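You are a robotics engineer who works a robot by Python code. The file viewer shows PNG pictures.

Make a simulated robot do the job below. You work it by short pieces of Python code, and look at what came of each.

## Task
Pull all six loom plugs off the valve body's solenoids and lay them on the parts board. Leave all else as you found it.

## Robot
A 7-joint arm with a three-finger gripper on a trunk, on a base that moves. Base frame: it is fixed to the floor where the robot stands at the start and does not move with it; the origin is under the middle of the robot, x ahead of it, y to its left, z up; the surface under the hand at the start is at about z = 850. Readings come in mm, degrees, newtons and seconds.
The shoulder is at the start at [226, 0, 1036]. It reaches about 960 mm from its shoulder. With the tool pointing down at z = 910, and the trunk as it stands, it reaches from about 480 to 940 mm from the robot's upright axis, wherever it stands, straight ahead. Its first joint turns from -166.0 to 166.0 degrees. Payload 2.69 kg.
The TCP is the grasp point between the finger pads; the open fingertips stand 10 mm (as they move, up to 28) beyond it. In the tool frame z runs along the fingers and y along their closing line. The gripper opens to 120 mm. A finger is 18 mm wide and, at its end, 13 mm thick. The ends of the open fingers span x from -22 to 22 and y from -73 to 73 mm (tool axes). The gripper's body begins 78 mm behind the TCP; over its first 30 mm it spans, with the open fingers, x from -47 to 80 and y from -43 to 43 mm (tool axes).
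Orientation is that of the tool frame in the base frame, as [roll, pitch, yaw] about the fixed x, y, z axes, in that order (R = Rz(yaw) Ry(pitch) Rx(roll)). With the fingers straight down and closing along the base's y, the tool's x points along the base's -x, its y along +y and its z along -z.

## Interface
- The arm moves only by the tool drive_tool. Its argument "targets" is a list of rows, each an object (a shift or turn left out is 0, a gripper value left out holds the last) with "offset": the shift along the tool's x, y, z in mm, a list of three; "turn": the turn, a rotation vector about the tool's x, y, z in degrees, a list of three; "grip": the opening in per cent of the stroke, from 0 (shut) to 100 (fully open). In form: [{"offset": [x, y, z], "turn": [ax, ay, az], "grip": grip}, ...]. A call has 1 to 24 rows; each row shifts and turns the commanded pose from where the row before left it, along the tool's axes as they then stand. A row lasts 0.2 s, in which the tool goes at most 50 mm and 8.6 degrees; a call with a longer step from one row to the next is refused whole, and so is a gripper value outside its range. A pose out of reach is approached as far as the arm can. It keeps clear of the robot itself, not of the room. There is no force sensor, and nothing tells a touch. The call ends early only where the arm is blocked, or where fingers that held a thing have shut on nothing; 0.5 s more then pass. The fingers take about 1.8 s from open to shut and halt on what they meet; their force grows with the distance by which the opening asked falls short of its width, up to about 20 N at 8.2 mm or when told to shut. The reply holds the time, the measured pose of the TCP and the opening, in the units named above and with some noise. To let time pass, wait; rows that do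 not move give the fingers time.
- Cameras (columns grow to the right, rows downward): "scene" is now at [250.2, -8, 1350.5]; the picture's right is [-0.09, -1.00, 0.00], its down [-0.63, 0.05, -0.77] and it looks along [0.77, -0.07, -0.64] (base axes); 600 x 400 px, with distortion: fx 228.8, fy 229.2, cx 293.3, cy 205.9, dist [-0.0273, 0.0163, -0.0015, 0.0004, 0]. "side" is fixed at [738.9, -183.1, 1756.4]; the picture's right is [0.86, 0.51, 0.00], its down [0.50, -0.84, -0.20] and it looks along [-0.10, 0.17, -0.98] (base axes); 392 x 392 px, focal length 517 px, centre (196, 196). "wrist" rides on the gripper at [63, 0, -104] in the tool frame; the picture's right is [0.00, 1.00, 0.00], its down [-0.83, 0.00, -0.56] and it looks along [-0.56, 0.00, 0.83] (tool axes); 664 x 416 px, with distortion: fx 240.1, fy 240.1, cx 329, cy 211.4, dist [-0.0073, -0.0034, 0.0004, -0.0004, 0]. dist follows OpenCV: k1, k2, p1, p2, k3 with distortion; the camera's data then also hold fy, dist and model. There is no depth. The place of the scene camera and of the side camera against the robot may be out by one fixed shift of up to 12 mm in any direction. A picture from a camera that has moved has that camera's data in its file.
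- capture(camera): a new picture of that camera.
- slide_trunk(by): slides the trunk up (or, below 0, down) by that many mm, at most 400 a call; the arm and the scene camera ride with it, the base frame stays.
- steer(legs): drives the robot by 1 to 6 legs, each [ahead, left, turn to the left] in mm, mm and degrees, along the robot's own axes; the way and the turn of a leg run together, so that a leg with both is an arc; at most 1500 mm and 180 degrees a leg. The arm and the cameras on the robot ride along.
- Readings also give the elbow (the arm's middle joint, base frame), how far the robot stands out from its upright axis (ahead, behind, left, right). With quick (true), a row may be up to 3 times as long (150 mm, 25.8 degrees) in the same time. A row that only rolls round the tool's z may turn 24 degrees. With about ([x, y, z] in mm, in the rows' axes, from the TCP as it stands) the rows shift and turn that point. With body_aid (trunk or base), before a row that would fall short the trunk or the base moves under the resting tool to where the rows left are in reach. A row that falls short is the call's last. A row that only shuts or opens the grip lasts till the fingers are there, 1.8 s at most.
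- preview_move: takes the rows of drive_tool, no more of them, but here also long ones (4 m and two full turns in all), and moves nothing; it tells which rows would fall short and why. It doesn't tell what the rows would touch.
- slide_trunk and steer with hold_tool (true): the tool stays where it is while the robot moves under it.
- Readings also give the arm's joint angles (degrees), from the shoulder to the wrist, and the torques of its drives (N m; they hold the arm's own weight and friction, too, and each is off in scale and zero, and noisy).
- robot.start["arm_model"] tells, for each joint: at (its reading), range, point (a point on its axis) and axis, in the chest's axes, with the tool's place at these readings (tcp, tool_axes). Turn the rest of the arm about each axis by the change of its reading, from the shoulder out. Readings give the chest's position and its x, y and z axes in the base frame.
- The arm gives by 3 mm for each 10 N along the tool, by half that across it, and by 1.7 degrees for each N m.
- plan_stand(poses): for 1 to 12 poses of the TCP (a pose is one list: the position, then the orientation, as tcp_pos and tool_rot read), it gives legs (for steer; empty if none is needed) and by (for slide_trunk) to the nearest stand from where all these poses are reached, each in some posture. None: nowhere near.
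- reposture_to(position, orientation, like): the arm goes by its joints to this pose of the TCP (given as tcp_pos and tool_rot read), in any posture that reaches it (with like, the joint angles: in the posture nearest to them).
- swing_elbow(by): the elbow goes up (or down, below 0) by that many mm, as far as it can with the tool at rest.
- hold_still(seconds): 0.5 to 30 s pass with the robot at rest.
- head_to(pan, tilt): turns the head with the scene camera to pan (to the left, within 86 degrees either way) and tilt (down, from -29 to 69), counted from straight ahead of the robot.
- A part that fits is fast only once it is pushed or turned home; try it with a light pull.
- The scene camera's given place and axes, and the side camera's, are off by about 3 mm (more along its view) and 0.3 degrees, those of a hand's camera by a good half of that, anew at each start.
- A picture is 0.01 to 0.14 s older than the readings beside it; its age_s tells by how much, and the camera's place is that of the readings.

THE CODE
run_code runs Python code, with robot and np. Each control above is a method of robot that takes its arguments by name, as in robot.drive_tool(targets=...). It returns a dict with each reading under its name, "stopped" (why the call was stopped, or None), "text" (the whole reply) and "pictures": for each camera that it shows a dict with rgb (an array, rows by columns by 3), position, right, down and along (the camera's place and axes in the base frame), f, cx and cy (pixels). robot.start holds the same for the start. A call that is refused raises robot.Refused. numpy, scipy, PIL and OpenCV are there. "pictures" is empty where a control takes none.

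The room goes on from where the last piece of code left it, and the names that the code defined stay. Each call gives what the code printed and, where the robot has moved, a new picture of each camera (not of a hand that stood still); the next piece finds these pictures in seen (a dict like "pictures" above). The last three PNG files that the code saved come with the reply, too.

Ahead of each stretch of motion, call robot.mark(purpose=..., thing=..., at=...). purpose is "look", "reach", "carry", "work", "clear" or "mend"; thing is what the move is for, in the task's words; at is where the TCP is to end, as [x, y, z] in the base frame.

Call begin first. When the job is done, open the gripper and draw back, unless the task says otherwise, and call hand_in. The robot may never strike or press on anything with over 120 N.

Request:
begin()

```text
The code runs in /workdir/runs/start0.
time: 0.0
tcp_pos: [436.1, -234.4, 1070.0]
tool_rot: [-180.0, 0.0, 180.0]
grip_width: 119.9
joint angles: [-23.3, 114.4, 55.8, 121.2, -129.4, -102.9, -110.1]
joint torques: [0.35, 11.59, -7.15, -5.11, 0.06, -0.07, -0.02]
elbow: [528.6, 99.7, 1202.3]
trunk travel left (down, up): [-613.0, 0.0]
robot x, y, heading: [1.2, -1.0, -0.3]
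stands out: [607.0, 306.0, 306.0, 316.0]
chest position: [125.7, -1.0, 1035.4]
chest axes: [[1.0, 0.0, 0.0], [0.0, 1.0, 0.0], [0.0, 0.0, 1.0]]
head pan, tilt: [-4.9, 39.5]
at 0 s; pictures: scene, wrist, side
```

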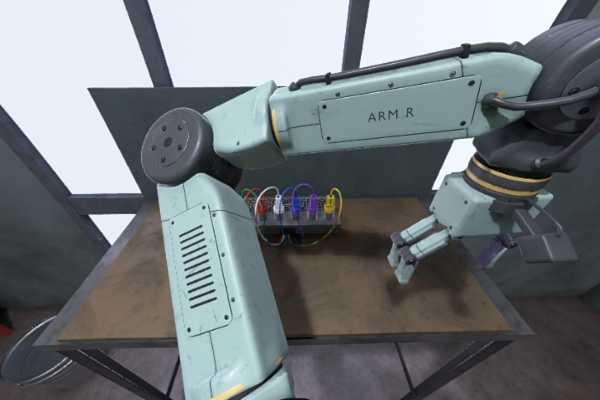

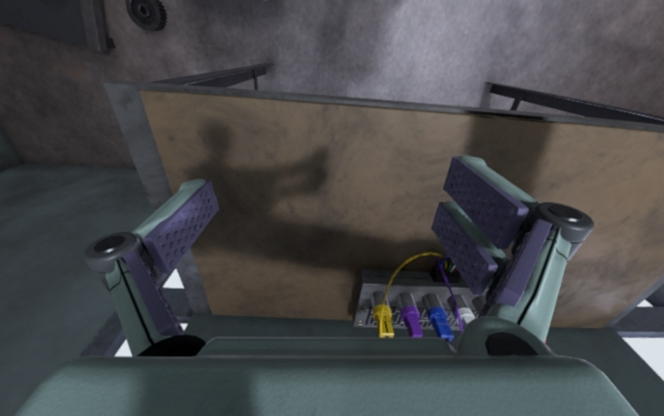

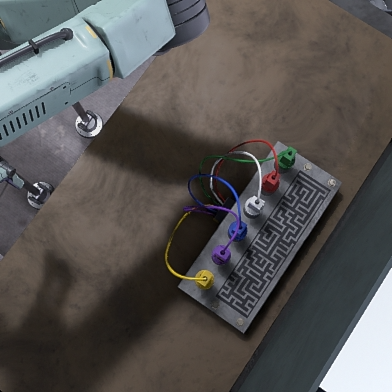

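```python
from PIL import Image
import cv2
s=robot.start
print({k:v for k,v in s.items() if k not in('pictures','text')})
for k,p in s['pictures'].items():
    print(k,{a:b for a,b in p.items() if a!='rgb'})
def crop(p,box,sc,name):
    im=Image.fromarray(p['rgb']).crop(box)
    im=im.resize((int(im.width*sc),int(im.height*sc)),Image.BICUBIC); im.save(name)
crop(s['pictures']['scene'],(220,160,370,270),8,'a.png')
crop(s['pictures']['side'],(150,120,360,340),5,'b.png')
crop(s['pictures']['wrist'],(330,230,510,360),7,'c.png')
```

```text
{'stopped': None, 'time': 0.0, 'tcp_pos': [436.1, -234.4, 1070.0], 'tool_rot': [-180.0, 0.0, 180.0], 'grip_width': 119.9, 'joint angles': [-23.3, 114.4, 55.8, 121.2, -129.4, -102.9, -110.1], 'joint torques': [0.35, 11.59, -7.15, -5.11, 0.06, -0.07, -0.02], 'elbow': [528.6, 99.7, 1202.3], 'trunk travel left (down, up)': [-613.0, 0.0], 'robot x, y, heading': [1.2, -1.0, -0.3], 'stands out': [607.0, 306.0, 306.0, 316.0], 'chest position': [125.7, -1.0, 1035.4], 'chest axes': [[1.0, 0.0, 0.0], [0.0, 1.0, 0.0], [0.0, 0.0, 1.0]], 'head pan, tilt': [-4.9, 39.5], 'arm_model': {'at': [-23.34, 114.39, 55.82, 121.22, -129.4, -102.93, -110.12], 'range': [[-164.0, 164.0], [-66.0, 124.0], [-147.0, 147.0], [2.0, 147.0], [-164.0, 164.0], [-115.0, 115.0], [-172.0, 172.0]], 'point': [[100.0, 0.0, 100.0], [100.0, 0.0, 0.0], [190.3, 39.0, 44.6], [405.1, 99.9, 166.7], [393.8, -10.2, 214.3], [311.7, -234.3, 269.0], [311.7, -234.3, 199.0]], 'axis': [[0.0, 0.0, -1.0], [0.3962, -0.9181, 0.0], [0.8362, 0.3609, 0.413], [0.5363, -0.3805, -0.7534], [-0.3353, -0.9152, 0.2236], [-0.939, 0.344, 0.0003], [-0.0002, 0.0003, -1.0]], 'slides': [False, False, False, False, False, False, False], 'tcp': [311.7, -234.2, 33.6], 'tool_axes': [[-1.0, 0.0001, 0.0002], [0.0001, 1.0,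 0.0003], [-0.0002, 0.0003, -1.0]]}}
scene {'position': array([ 250.2,   -8. , 1350.5]), 'right': array([-0.085 , -0.9964,  0.    ]), 'down': array([-0.6339,  0.054 , -0.7715]), 'along': array([ 0.7687, -0.0655, -0.6362]), 'f': 228.8, 'cx': 293.3, 'cy': 205.9, 'fy': 229.2, 'dist': array([-0.0273,  0.0163, -0.0015,  0.0004,  0.    ]), 'model': 'radial', 'age_s': 0.032}
wrist {'position': array([ 374.9, -236. , 1174.4]), 'right': array([-3.6e-03,  1.0e+00,  6.0e-04]), 'down': array([0.8311, 0.0027, 0.556 ]), 'along': array([ 0.556 ,  0.0025, -0.8312]), 'f': 240.1, 'cx': 329.0, 'cy': 211.4, 'fy': 240.1, 'dist': array([-0.0073, -0.0034,  0.0004, -0.0004,  0.    ]), 'model': 'radial', 'age_s': 0.027}
side {'position': array([ 738.9, -183.1, 1756.4]), 'right': array([0.8585, 0.5129, 0.    ]), 'down': array([ 0.503 , -0.8419, -0.1953]), 'along': array([-0.1001,  0.1676, -0.9807]), 'f': 516.7, 'cx': 196.0, 'cy': 196.0, 'age_s': 0.091}
at 0 s; pictures: a.png, b.png, c.png
```

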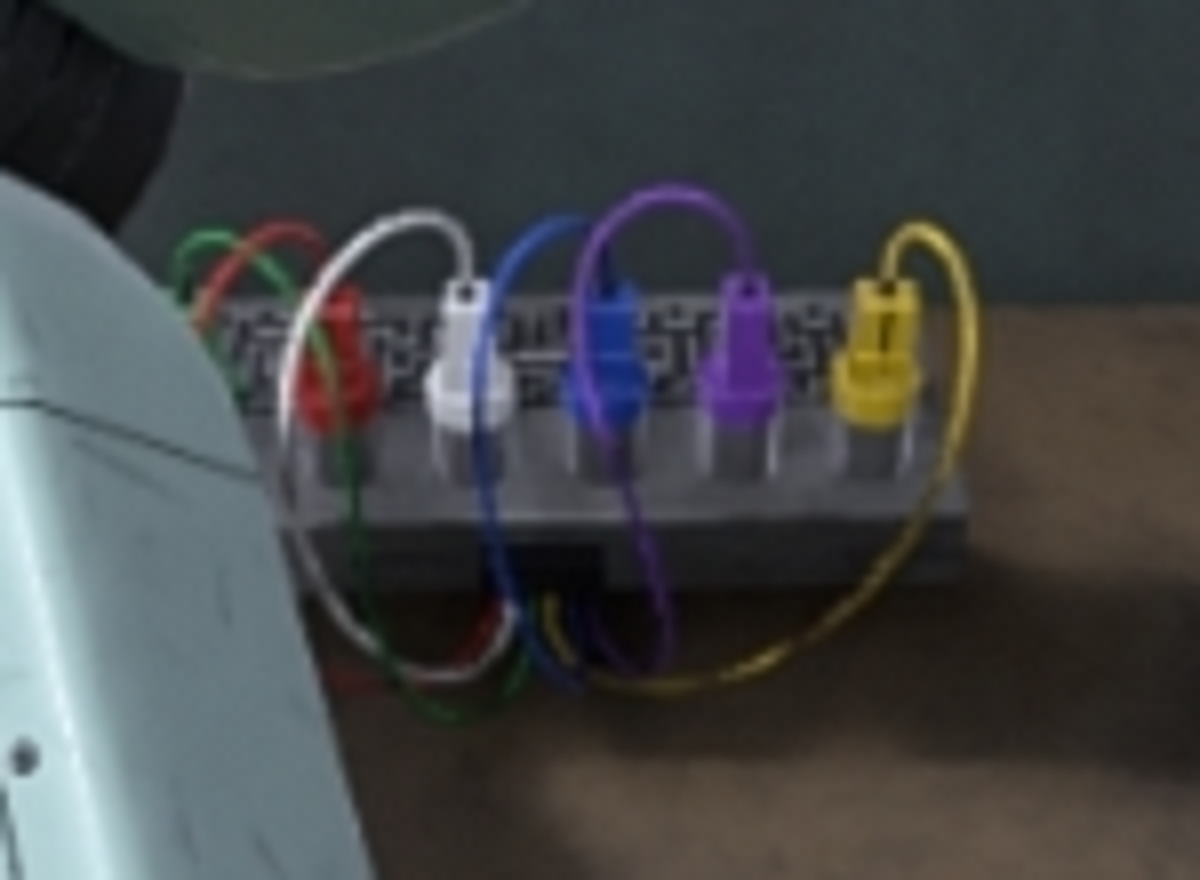

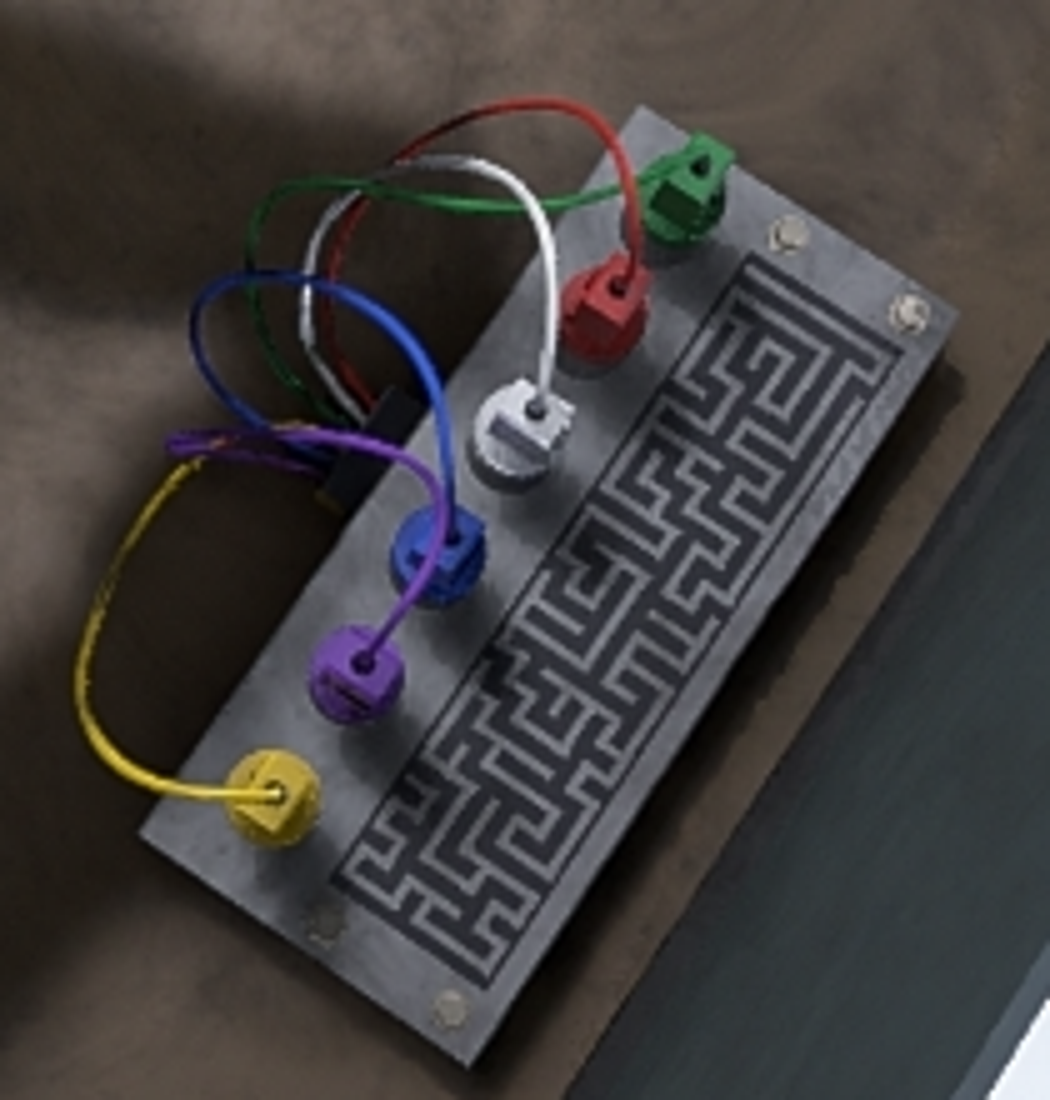

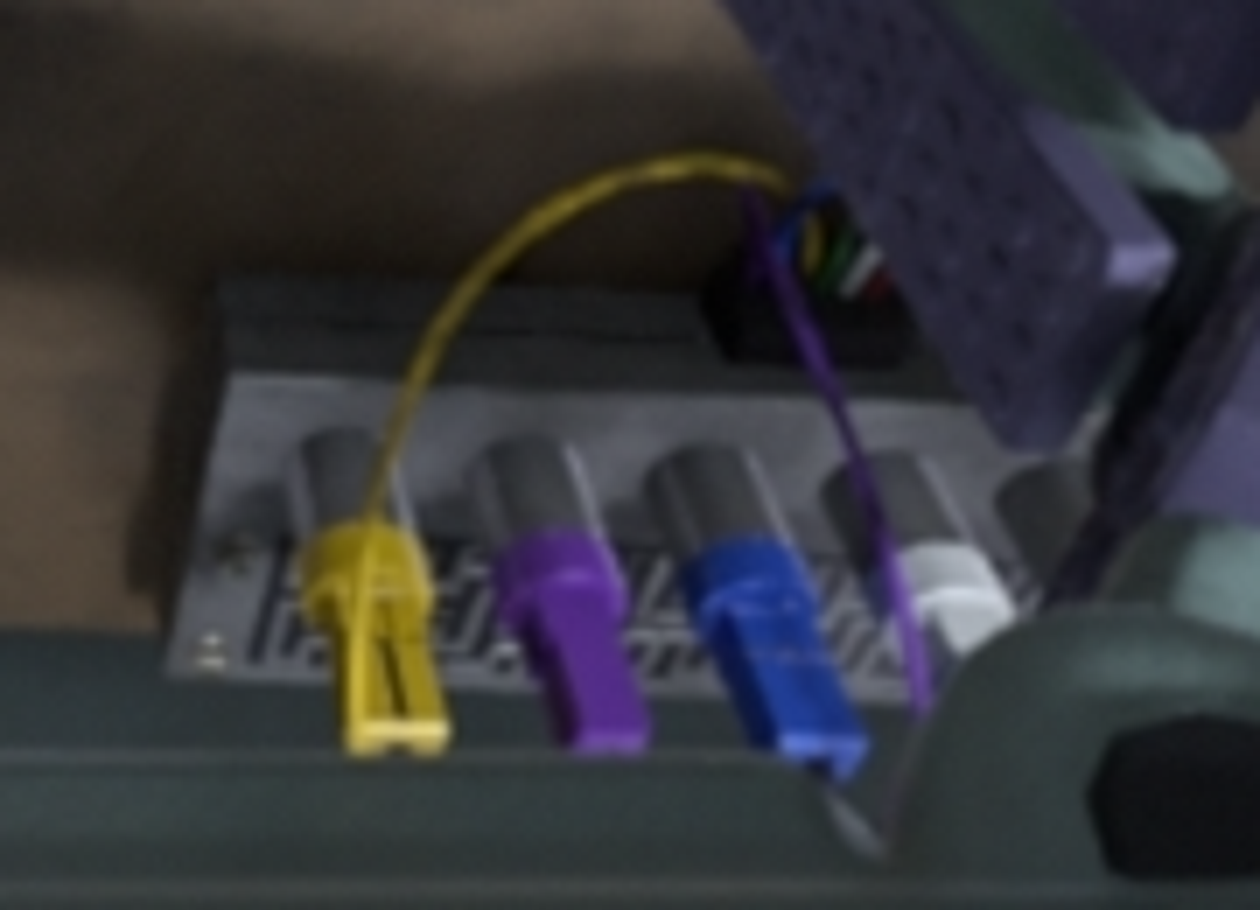

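```python
def avg(cam,n=12):
    L=[]
    for i in range(n):
        r=robot.capture(camera=cam); p=r['pictures'][cam]; L.append(p['rgb'].astype(float))
    q=dict(p); q['f32']=np.mean(L,0); q['rgb']=np.clip(q['f32']+.5,0,255).astype(np.uint8)
    q['t']=r.get('time')
    return q
P0={c:avg(c) for c in('scene','side','wrist')}
print([P0[c]['t'] for c in P0])
def crop(p,box,sc,name,g=1.0):
    a=p['rgb']
    if g!=1: a=(255*(a/255.)**g).astype(np.uint8)
    im=Image.fromarray(a).crop(box)
    im=im.resize((int(im.width*sc),int(im.height*sc)),Image.LANCZOS); im.save(name)
crop(P0['side'],(235,135,315,225),12,'a.png',.8)
crop(P0['side'],(185,210,265,300),12,'b.png',.8)
crop(P0['scene'],(0,0,600,400),2.5,'c.png',.7)
```

```text
[None, None, None]
at 0 s; pictures: a.png, b.png, c.png
```

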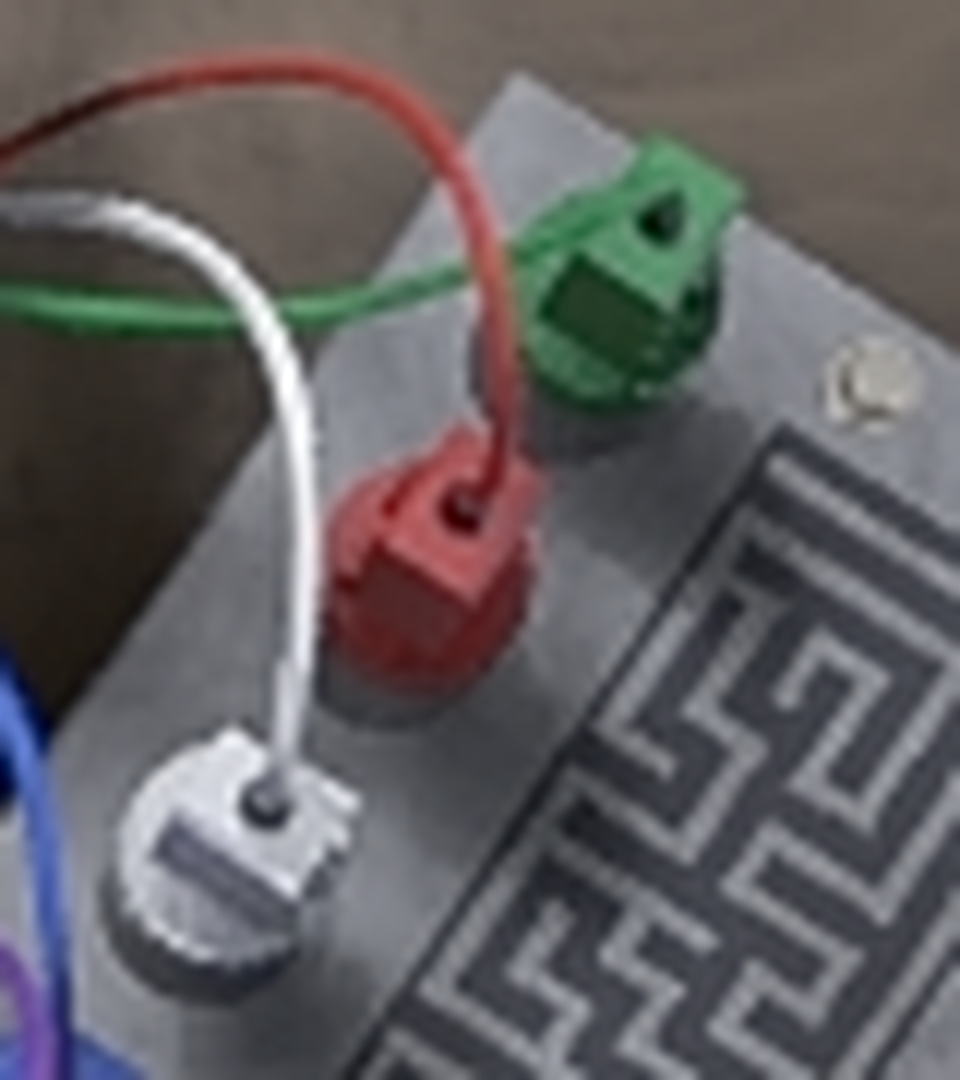

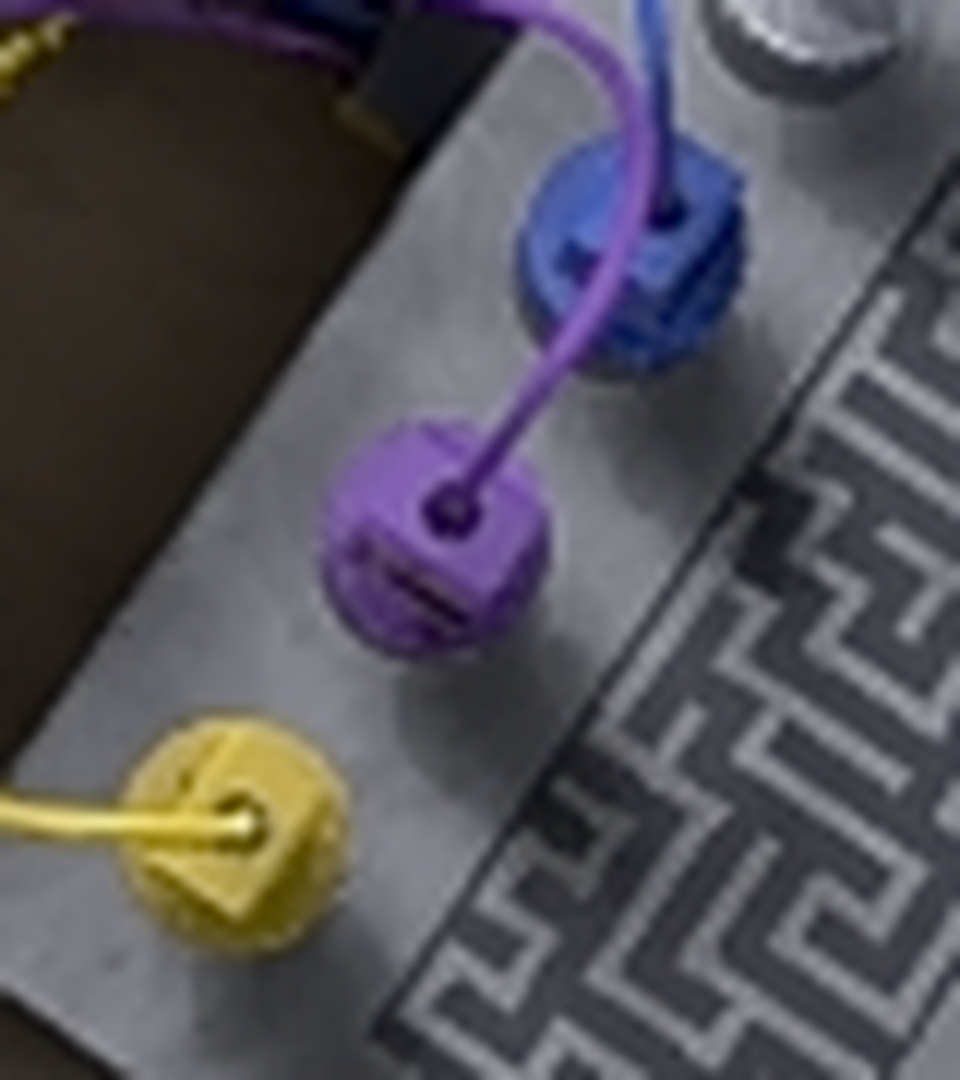

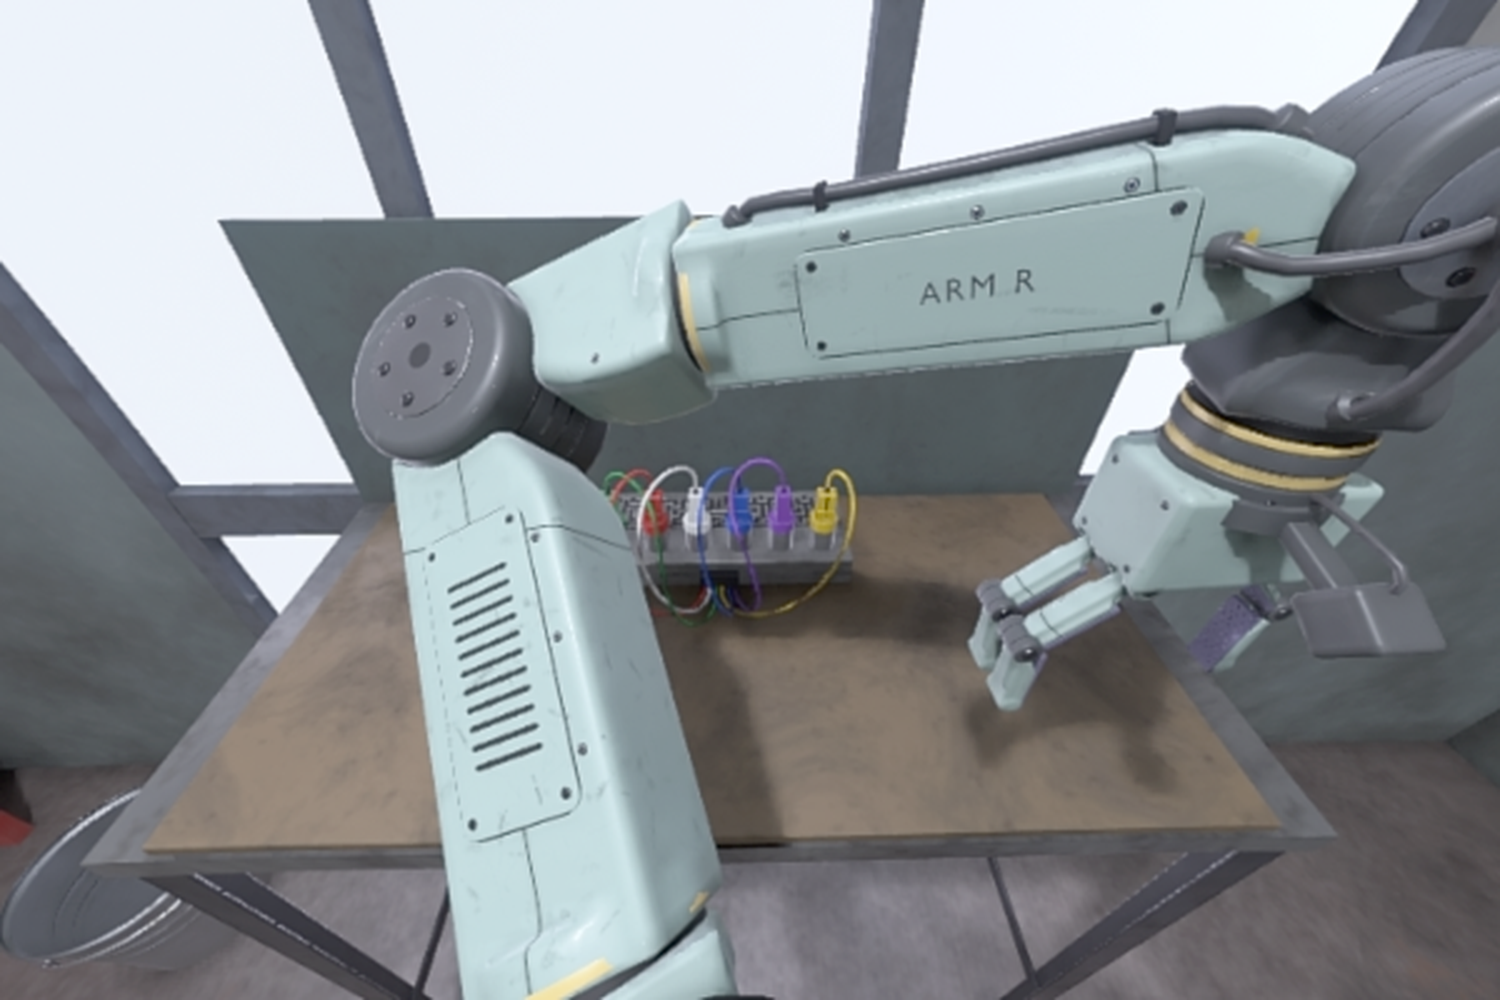

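```python
from scipy.spatial.transform import Rotation as Rot
def KD(p):
    K=np.array([[p['f'],0,p['cx']],[0,p.get('fy',p['f']),p['cy']],[0,0,1.]]); return K,np.array(p.get('dist',np.zeros(5)),float)
def ray(p,uv):
    K,D=KD(p); x,y=cv2.undistortPoints(np.array([[uv]],float),K,D)[0,0]
    d=x*p['right']+y*p['down']+p['along']; return np.array(p['position'],float),d/np.linalg.norm(d)
def proj(p,X):
    X=np.atleast_2d(np.array(X,float))-p['position']; C=np.stack([X@p['right'],X@p['down'],X@p['along']],1)
    K,D=KD(p); return cv2.projectPoints(C,np.zeros(3),np.zeros(3),K,D)[0][:,0]
def onz(p,uv,z):
    o,d=ray(p,uv); return o+d*(z-o[2])/d[2]
def tri(*obs):
    A=np.zeros((3,3));b=np.zeros(3);R=[]
    for p,uv in obs:
        o,d=ray(p,uv);M=np.eye(3)-np.outer(d,d);A+=M;b+=M@o;R.append((o,M))
    X=np.linalg.solve(A,b); return X.round(1),[round(float(np.linalg.norm(M@(X-o))),1) for o,M in R]
def cp(box,sc,x,y): return (box[0]+x/sc-.5,box[1]+y/sc-.5)
S,C,W=P0['side'],P0['scene'],P0['wrist']
sa=lambda x,y:cp((235,135),12,x,y); sb=lambda x,y:cp((185,210),12,x,y); ca=lambda x,y:cp((220,160),8,x,y); wa=lambda x,y:cp((330,230),7,x,y); s5=lambda x,y:cp((150,120),5,x,y)
print('yellow',tri((S,sb(238,825)),(C,ca(887,290))),tri((S,sb(238,825)),(W,wa(398,748))))
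print('purple',tri((S,sb(452,512)),(C,ca(747,286))))
print('blue',tri((S,sb(660,210)),(C,ca(607,292))),tri((S,sb(660,210)),(W,wa(820,760))))
print('white',tri((S,sa(264,806)),(C,ca(466,292))))
print('red',tri((S,sa(464,512)),(C,ca(335,297))))
print('corner front right top',tri((S,s5(139,832)),(C,ca(970,514))),tri((S,s5(139,832)),(W,wa(230,373))),tri((C,ca(970,514)),(W,wa(230,373))))
for xy in[(139,832),(470,1067),(960,315),(641,104)]: print(onz(S,s5(*xy),890))
print('bottom corner',tri((C,ca(964,580)),(W,wa(218,275))))
c25=lambda x,y:cp((0,0),2.5,x,y)
for xy in[(147,848),(1280,826),(1043,494),(400,503)]: print(onz(C,c25(*xy),855))
print('board corner',tri((C,c25(1280,826)),(W,(139,91))))
```

```text
yellow (array([ 734.3, -150.4,  978.1]), [0.5, 0.5]) (array([ 733.8, -149.3,  978.1]), [1.6, 1.6])
purple (array([ 737.6, -103.3,  980.3]), [0.8, 0.8])
blue (array([741. , -56.4, 978.2]), [1.0, 1.0]) (array([740.1, -55.7, 977.6]), [1.8, 1.8])
white (array([743.8,  -9.2, 979. ]), [1.2, 1.2])
red (array([746.7,  36.3, 978.1]), [0.3, 0.3])
corner front right top (array([ 702.2, -180.9,  901.8]), [0.1, 0.1]) (array([ 702. , -179.5,  903.4]), [1.5, 1.5]) (array([ 697.1, -178.8,  907.1]), [0.1, 0.1])
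[ 701.62553454 -180.9171985   890.        ]
[ 832.96434199 -190.0746056   890.        ]
[853.02340259 113.53939923 890.        ]
[722.1270655  123.37139844 890.        ]
bottom corner (array([ 691.9, -179.1,  880.1]), [0.6, 0.6])
[470.93642032 446.6423343  855.        ]
[ 408.95243966 -473.51408808  855.        ]
[ 860.07171499 -504.63884339  855.        ]
[917.02763042 408.89984551 855.        ]
board corner (array([ 411.2, -467.7,  856.4]), [4.7, 4.7])
at 0 s; pictures: none, as the robot has not moved
```

```python
from scipy.interpolate import splprep,splev
def dens(pts,n=400):
    pts=np.array(pts,float);t,u=splprep(pts.T,s=0,k=min(3,len(pts)-1));return np.array(splev(np.linspace(0,1,n),t)).T
def rec(pa,A,pb,B,n=160):
    A=dens(A,n);B=dens(B,n)
    ra=[ray(pa,a) for a in A];rb=[ray(pb,b) for b in B]
    da=np.array([r[1] for r in ra]);db=np.array([r[1] for r in rb]);o=rb[0][0]-ra[0][0]
    cr=np.cross(da[:,None],db[None]);E=np.abs(cr@o)/np.linalg.norm(cr,axis=2)
    D=np.full((n+1,n+1),1e9);D[0,0]=0
    for i in range(n):
        for j in range(n): D[i+1,j+1]=E[i,j]+min(D[i,j],D[i,j+1]+.3,D[i+1,j]+.3)
    i=j=n;path=[]
    while i>0 and j>0:
        path.append((i-1,j-1));k=np.argmin([D[i-1,j-1],D[i-1,j]+.3,D[i,j-1]+.3]);i,j=[(i-1,j-1),(i-1,j),(i,j-1)][k]
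    path=path[::-1]
    return np.array([tri((pa,A[i]),(pb,B[j]))[0] for i,j in path[::14]+[path[-1]]])
cab={}
cab['yellow']=rec(S,[s5(*p) for p in[(274,794),(200,793),(130,775),(88,725),(83,660),(110,575),(150,505),(200,455),(260,430),(320,440)]],C,[ca(*p) for p in[(887,290),(893,245),(920,228),(955,260),(970,350),(950,460),(900,560),(820,635),(720,680),(620,682),(565,650),(548,598)]])
cab['purple']=rec(S,[s5(*p) for p in[(363,662),(405,605),(438,545),(436,485),(390,450),(300,434),(220,434),(168,443),(220,455),(325,475)]],C,[ca(*p) for p in[(747,286),(740,230),(710,198),(670,188),(620,205),(585,270),(585,380),(625,490),(662,590),(662,655),(630,672),(595,640),(585,600)]])
cab['blue']=rec(S,[s5(*p) for p in[(450,537),(446,450),(425,370),(370,305),(290,275),(220,285),(196,330),(220,390),(270,430),(335,460)]],C,[ca(*p) for p in[(607,292),(600,240),(570,218),(520,245),(488,320),(478,420),(490,540),(520,640),(565,690),(580,670),(568,600)]])
cab['white']=rec(S,[s5(*p) for p in[(536,410),(548,330),(548,250),(520,190),(450,160),(380,175),(325,225),(305,310),(325,380),(365,420)]],C,[ca(*p) for p in[(466,292),(458,238),(420,214),(360,240),(305,310),(285,420),(300,540),(360,635),(430,676),(490,655),(512,600)]])
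np.set_printoptions(suppress=True,precision=1,linewidth=160)
for k,v in cab.items(): print(k,np.linalg.norm(np.diff(v,axis=0),axis=1).sum());print(v.T)

def RZ(psi): return Rot.from_euler('xyz',[180,0,psi],degrees=True)
cmd={'p':np.array(robot.start['tcp_pos']),'R':Rot.from_euler('xyz',robot.start['tool_rot'],degrees=True)}
def rows_for(poses):
    p,R=cmd['p'],cmd['R'];rows=[]
    for q,Q,g in poses:
        r={'offset':[float(x) for x in R.inv().apply(np.array(q)-p)],'turn':[float(x) for x in (R.inv()*Q).as_rotvec(degrees=True)]}
        if g is not None:r['grip']=float(g)
        rows.append(r);p,R=np.array(q,float),Q
    return rows
for psi in(86,):
    print(robot.preview_move(targets=rows_for([([734,-150,1070],RZ(psi),None),([734,-150,965],RZ(psi),None),([600,-220,880],RZ(psi),None)]))['text'])
```

```text
yellow 308.2754659449867
[[ 734.3  729.5  715.2  700.1  686.   671.6  662.8  655.   650.   647.7  648.9  655.3  668.   685.7  686.8]
 [-150.4 -155.  -163.2 -168.1 -166.4 -159.1 -149.3 -133.9 -114.2  -94.4  -74.7  -55.4  -40.5  -32.9  -33.5]
 [ 978.1 1006.6 1007.2  992.1  972.2  955.5  933.4  914.6  899.   889.4  882.8  878.   875.   874.8  887.9]]
purple 294.59700623844043
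[[ 737.3  737.9  739.9  737.9  727.9  720.5  702.3  685.6  670.4  656.4  645.1  659.8  688.   693.4  693.4]
 [-103.1  -96.2  -81.2  -64.7  -50.1  -44.5  -44.8  -49.7  -55.8  -62.3  -67.3  -56.7  -44.1  -44.3  -44.3]
 [ 980.5 1008.2 1019.  1019.3 1009.   986.9  972.7  960.4  950.2  935.1  913.6  878.9  876.6  879.6  879.6]]
blue 298.30624485241157
[[ 740.9  733.6  723.9  711.8  696.3  689.1  674.4  661.7  648.8  639.5  632.2  636.   654.1  673.2  692.3  693.7]
 [ -56.4  -50.8  -39.   -27.1  -18.5  -13.1  -10.    -9.4  -11.   -13.6  -20.5  -33.2  -41.7  -43.   -39.2  -38.2]
 [ 978.2 1007.6 1021.5 1022.5 1019.4 1002.   989.5  974.8  960.8  945.4  923.3  899.9  898.6  892.3  881.6  879.9]]
white 299.2986783973788
[[ 743.9  738.5  731.9  722.4  707.9  700.8  690.4  675.4  663.8  653.9  651.1  657.6  671.4  689.4  695.7]
 [  -9.    -3.9   10.1   26.    38.5   46.8   51.3   50.7   45.9   34.4   18.9    1.8  -13.9  -18.6  -19.7]
 [ 979.  1009.1 1020.  1016.2 1009.7  989.8  969.7  952.9  934.7  917.   898.   886.4  886.   875.   879.2]]
every row is in reach
at 0 s; pictures: scene, wrist, side
```

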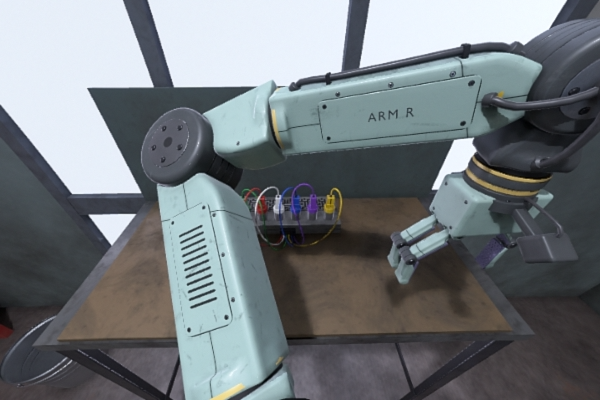

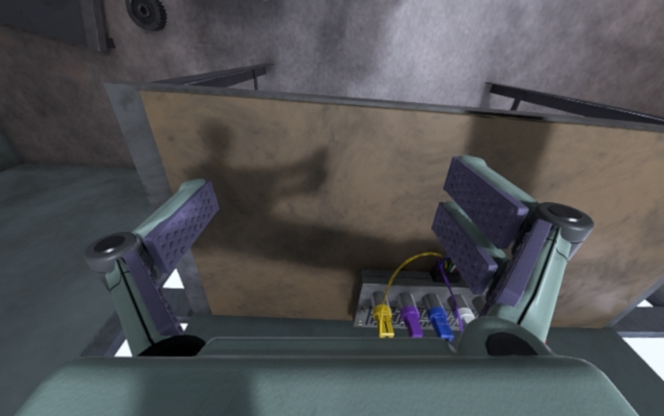

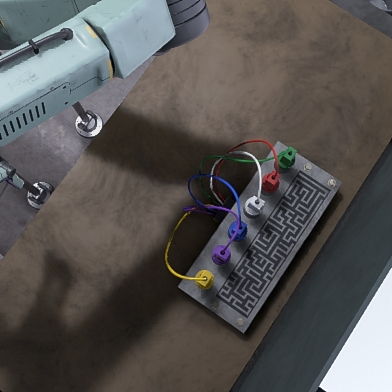

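```python
from scipy.interpolate import PchipInterpolator
from scipy.ndimage import gaussian_filter1d
st={'p':np.array(robot.start['tcp_pos']),'psi':180.,'g':100.}
def show(r): print({k:r.get(k) for k in('stopped','time','tcp_pos','tool_rot','grip_width','joint angles','joint torques','elbow','chest position')})
def plan(wps,v=35,w=7.5,rnd=0,nmin=2):
    # wps: (x,y,z,psi,grip); corners rounded by rnd (mm); eased at both ends
    Q=np.array([list(st['p'])+[st['psi'],st['g']]]+[list(x) for x in wps],float)
    d=np.maximum(np.linalg.norm(np.diff(Q[:,:3],axis=0),axis=1)/v,np.abs(np.diff(Q[:,3]))/w)+1e-6
    s=np.r_[0,np.cumsum(d)];u=np.linspace(0,s[-1],2001)
    F=np.stack([np.interp(u,s,Q[:,i]) for i in range(5)],1)
    if rnd:
        sg=rnd/v/s[-1]*2000
        E=np.vstack([2*F[0]-F[:0:-1],F,2*F[-1]-F[-2::-1]]);F=gaussian_filter1d(E,sg,axis=0)[2000:4001]
    n=max(nmin,int(np.ceil(s[-1])))
    while True:
        k=np.arange(n)+.5;wt=np.minimum(1,np.minimum(k,n-k)/1.7)
        if wt.sum()>=s[-1]:break
        n+=1
    t=np.cumsum(wt)/wt.sum()*s[-1]
    G=np.stack([np.interp(t,u,F[:,i]) for i in range(5)],1);G[-1]=Q[-1]
    return G
def run(G):
    r=None
    for i in range(0,len(G),24):
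        g=G[i:i+24]
        same=all(abs(x[4]-st['g'])<1e-6 for x in g)
        r=robot.drive_tool(targets=rows_for([(x[:3],RZ(x[3]),None if same else min(100,max(0,x[4]))) for x in g]))
        x=g[-1];st.update(p=np.array(x[:3],float),psi=float(x[3]),g=float(x[4]));cmd.update(p=st['p'].copy(),R=RZ(x[3]))
        if r['stopped']: print('STOPPED',r['text']);break
    show(r);return r
def go(wps,**k): return run(plan(wps,**k))
robot.mark(purpose='reach',thing='yellow loom plug',at=[734,-150,972])
r=go([(680,-165,1060,118,55)])
P1={c:avg(c,8) for c in('scene','wrist')}
crop(P1['wrist'],(0,0,664,416),2.4,'a.png',.8)
```

```text
{'stopped': None, 'time': 2.5, 'tcp_pos': [681.1, -164.1, 1057.4], 'tool_rot': [180.0, -0.1, 118.0], 'grip_width': 66.1, 'joint angles': [-30.2, 109.2, 69.3, 92.8, -111.3, -108.5, -7.7], 'joint torques': [-0.2, 16.92, -9.0, -1.94, 0.13, 0.04, -0.07], 'elbow': [532.2, 141.6, 1167.2], 'chest position': [125.7, -1.0, 1035.2]}
at 2 s; pictures: scene, wrist, side, a.png
```

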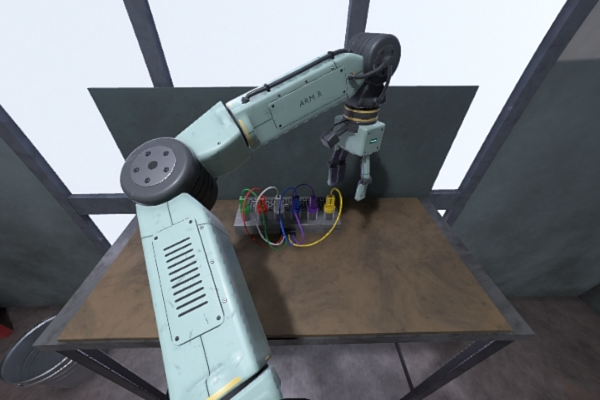

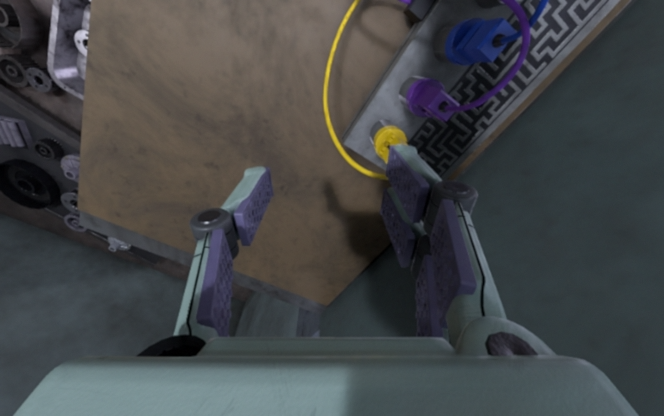

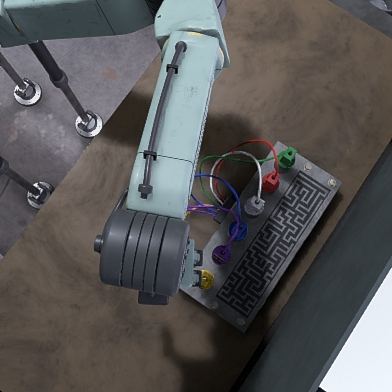

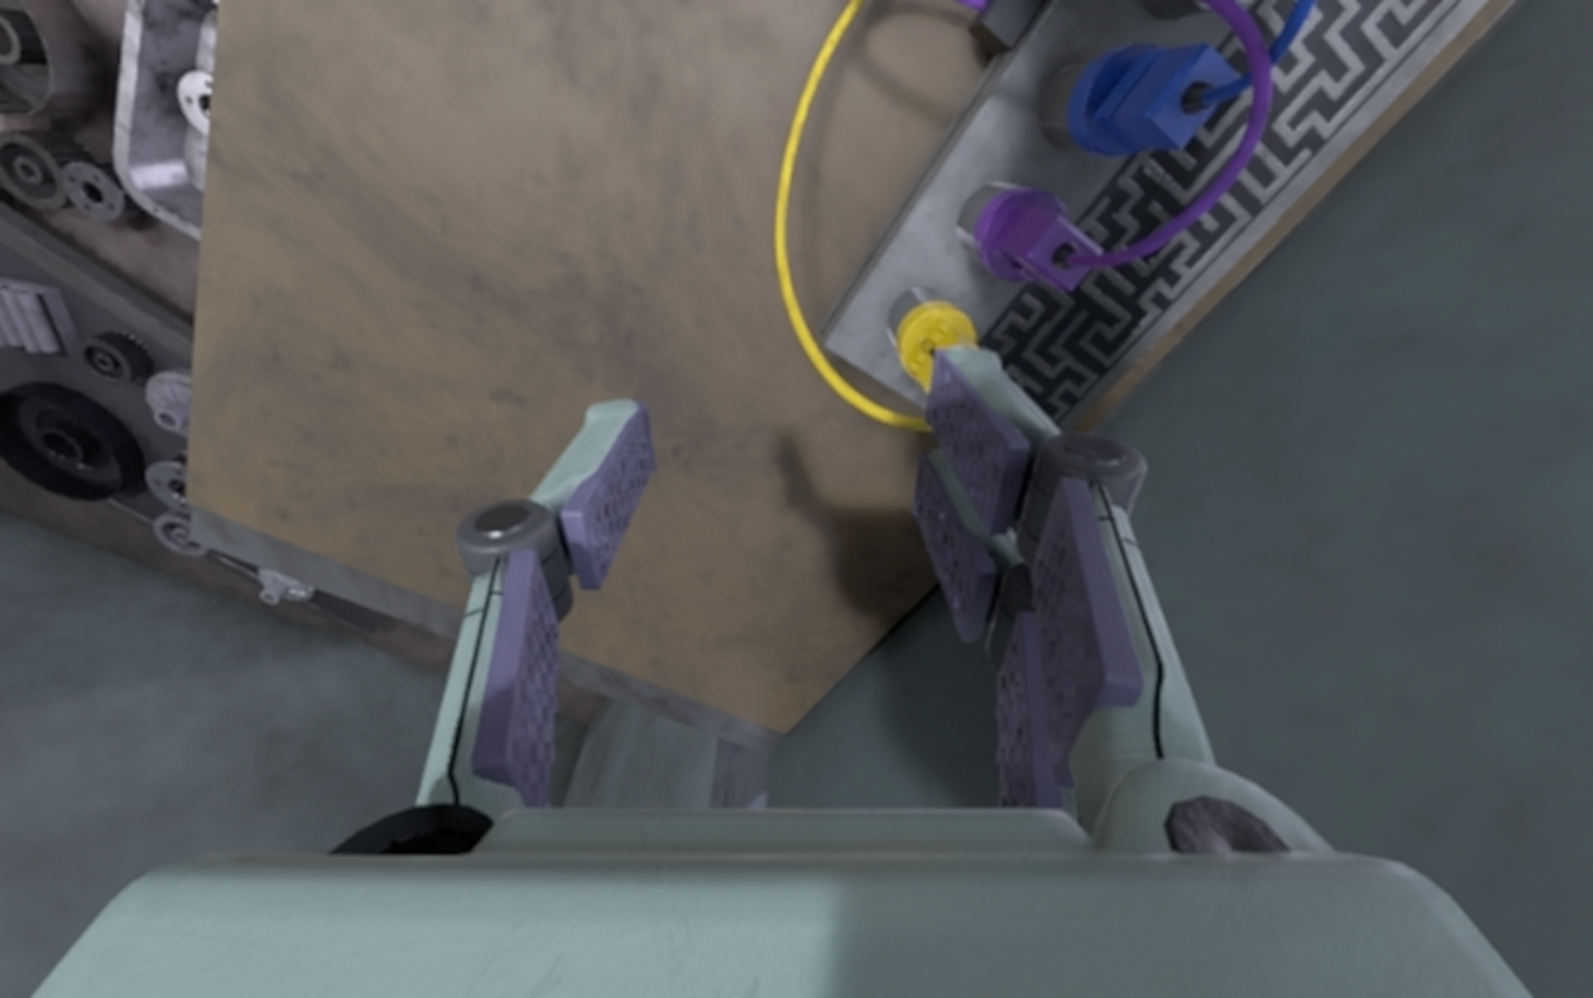

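```python
crop(P1['wrist'],(360,0,550,180),7,'a.png',.65)
crop(P1['scene'],(225,175,350,255),11,'b.png',.7)
print(P1['wrist']['position'])
```

```text
[ 649.8 -110.  1160.3]
at 2 s; pictures: a.png, b.png
```

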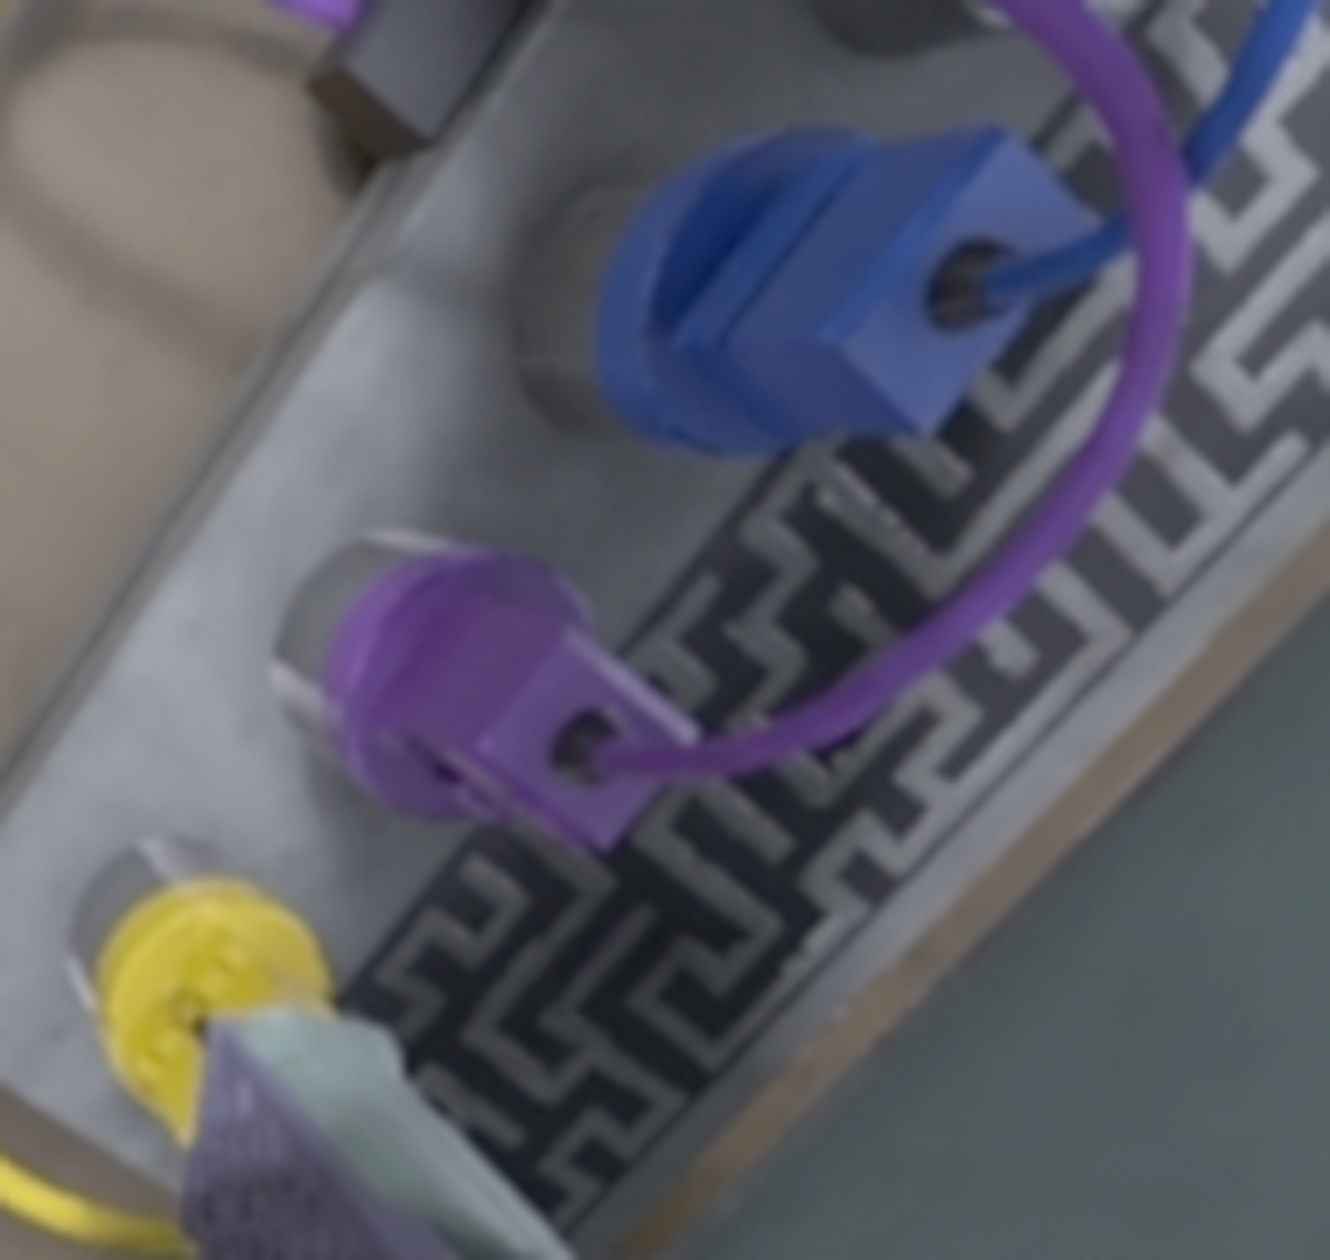

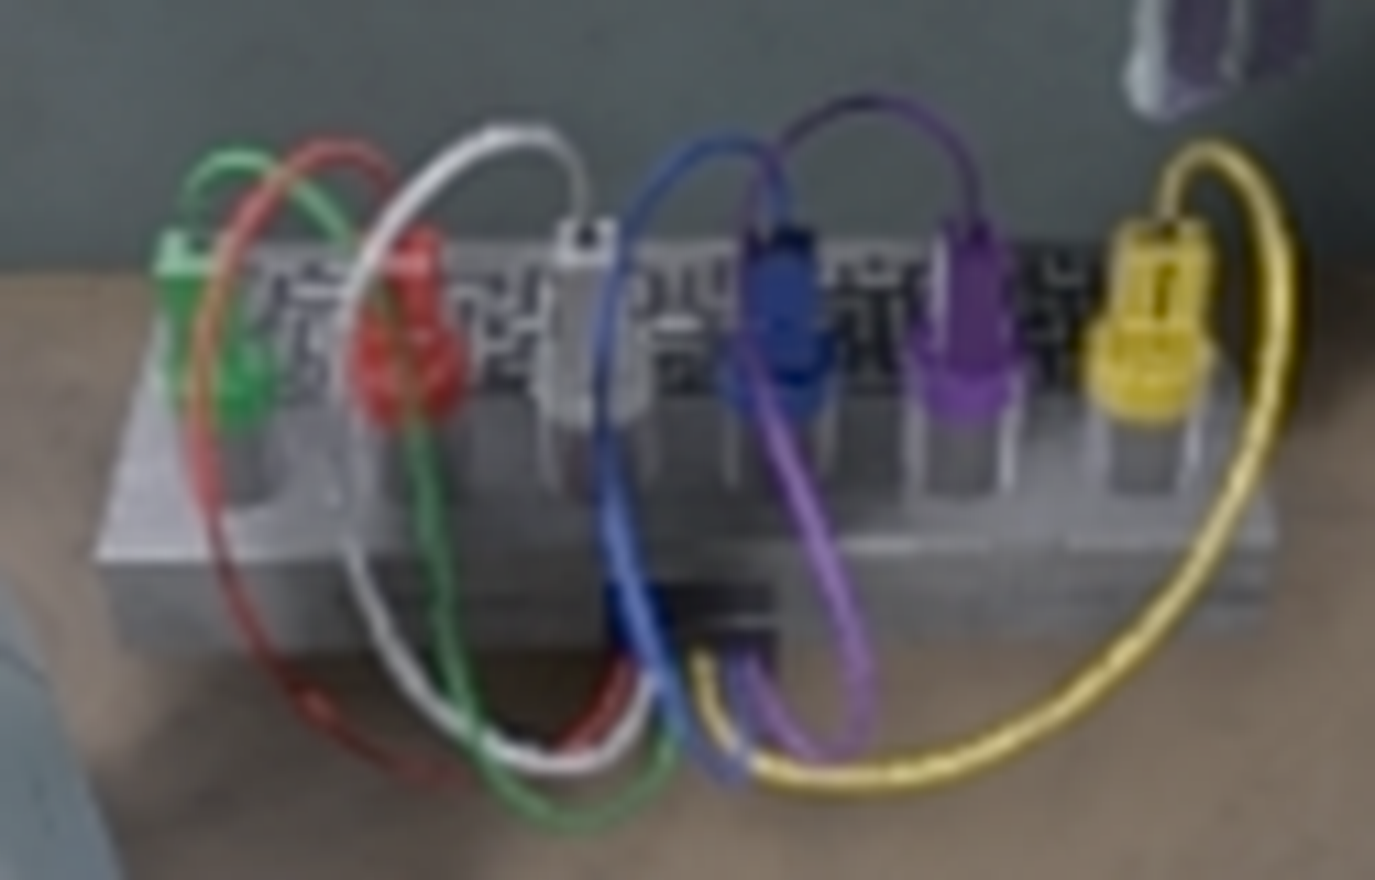

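```python
W1=P1['wrist'];w1=lambda x,y:cp((360,0),7,x,y)
print(tri((W1,w1(585,748)),(S,sb(452,512))),tri((W1,w1(968,288)),(S,sb(660,210))))
for pts in([(828,337),(918,433),(1098,222),(1000,130)],[(480,748),(607,850),(698,735),(570,630)]):
    X=np.array([onz(W1,w1(*p),977) for p in pts]);print(X.mean(0),[(round(np.linalg.norm(d),1),round(np.degrees(np.arctan2(d[1],d[0])),1)) for d in np.roll(X,-1,0)-X])
r=go([(733,-151,1048,86.2,40)])
P2={c:avg(c,8) for c in('wrist',)}
crop(P2['wrist'],(230,20,430,240),6,'a.png',.9)
```

```text
(array([ 737.6, -101.5,  973.7]), [1.8, 1.8]) (array([740.3, -55.5, 976.2]), [1.7, 1.7])
[738.6 -54.2 977. ] [(np.float64(13.2), np.float64(-5.7)), (np.float64(19.2), np.float64(85.7)), (np.float64(12.8), np.float64(178.9)), (np.float64(18.1), np.float64(-95.3))]
[736.2 -99.3 977. ] [(np.float64(18.5), np.float64(-4.2)), (np.float64(12.9), np.float64(89.2)), (np.float64(18.2), np.float64(176.6)), (np.float64(12.6), np.float64(-92.4))]
{'stopped': None, 'time': 4.1, 'tcp_pos': [733.6, -150.3, 1046.6], 'tool_rot': [-179.8, 0.0, 86.2], 'grip_width': 48.8, 'joint angles': [-27.8, 107.5, 71.9, 83.4, -106.5, -109.2, 32.6], 'joint torques': [0.7, 20.29, -9.38, -0.96, 0.14, 0.07, -0.05], 'elbow': [541.0, 131.6, 1156.2], 'chest position': [125.8, -1.0, 1035.3]}
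at 4 s; pictures: scene, wrist, side, a.png
```

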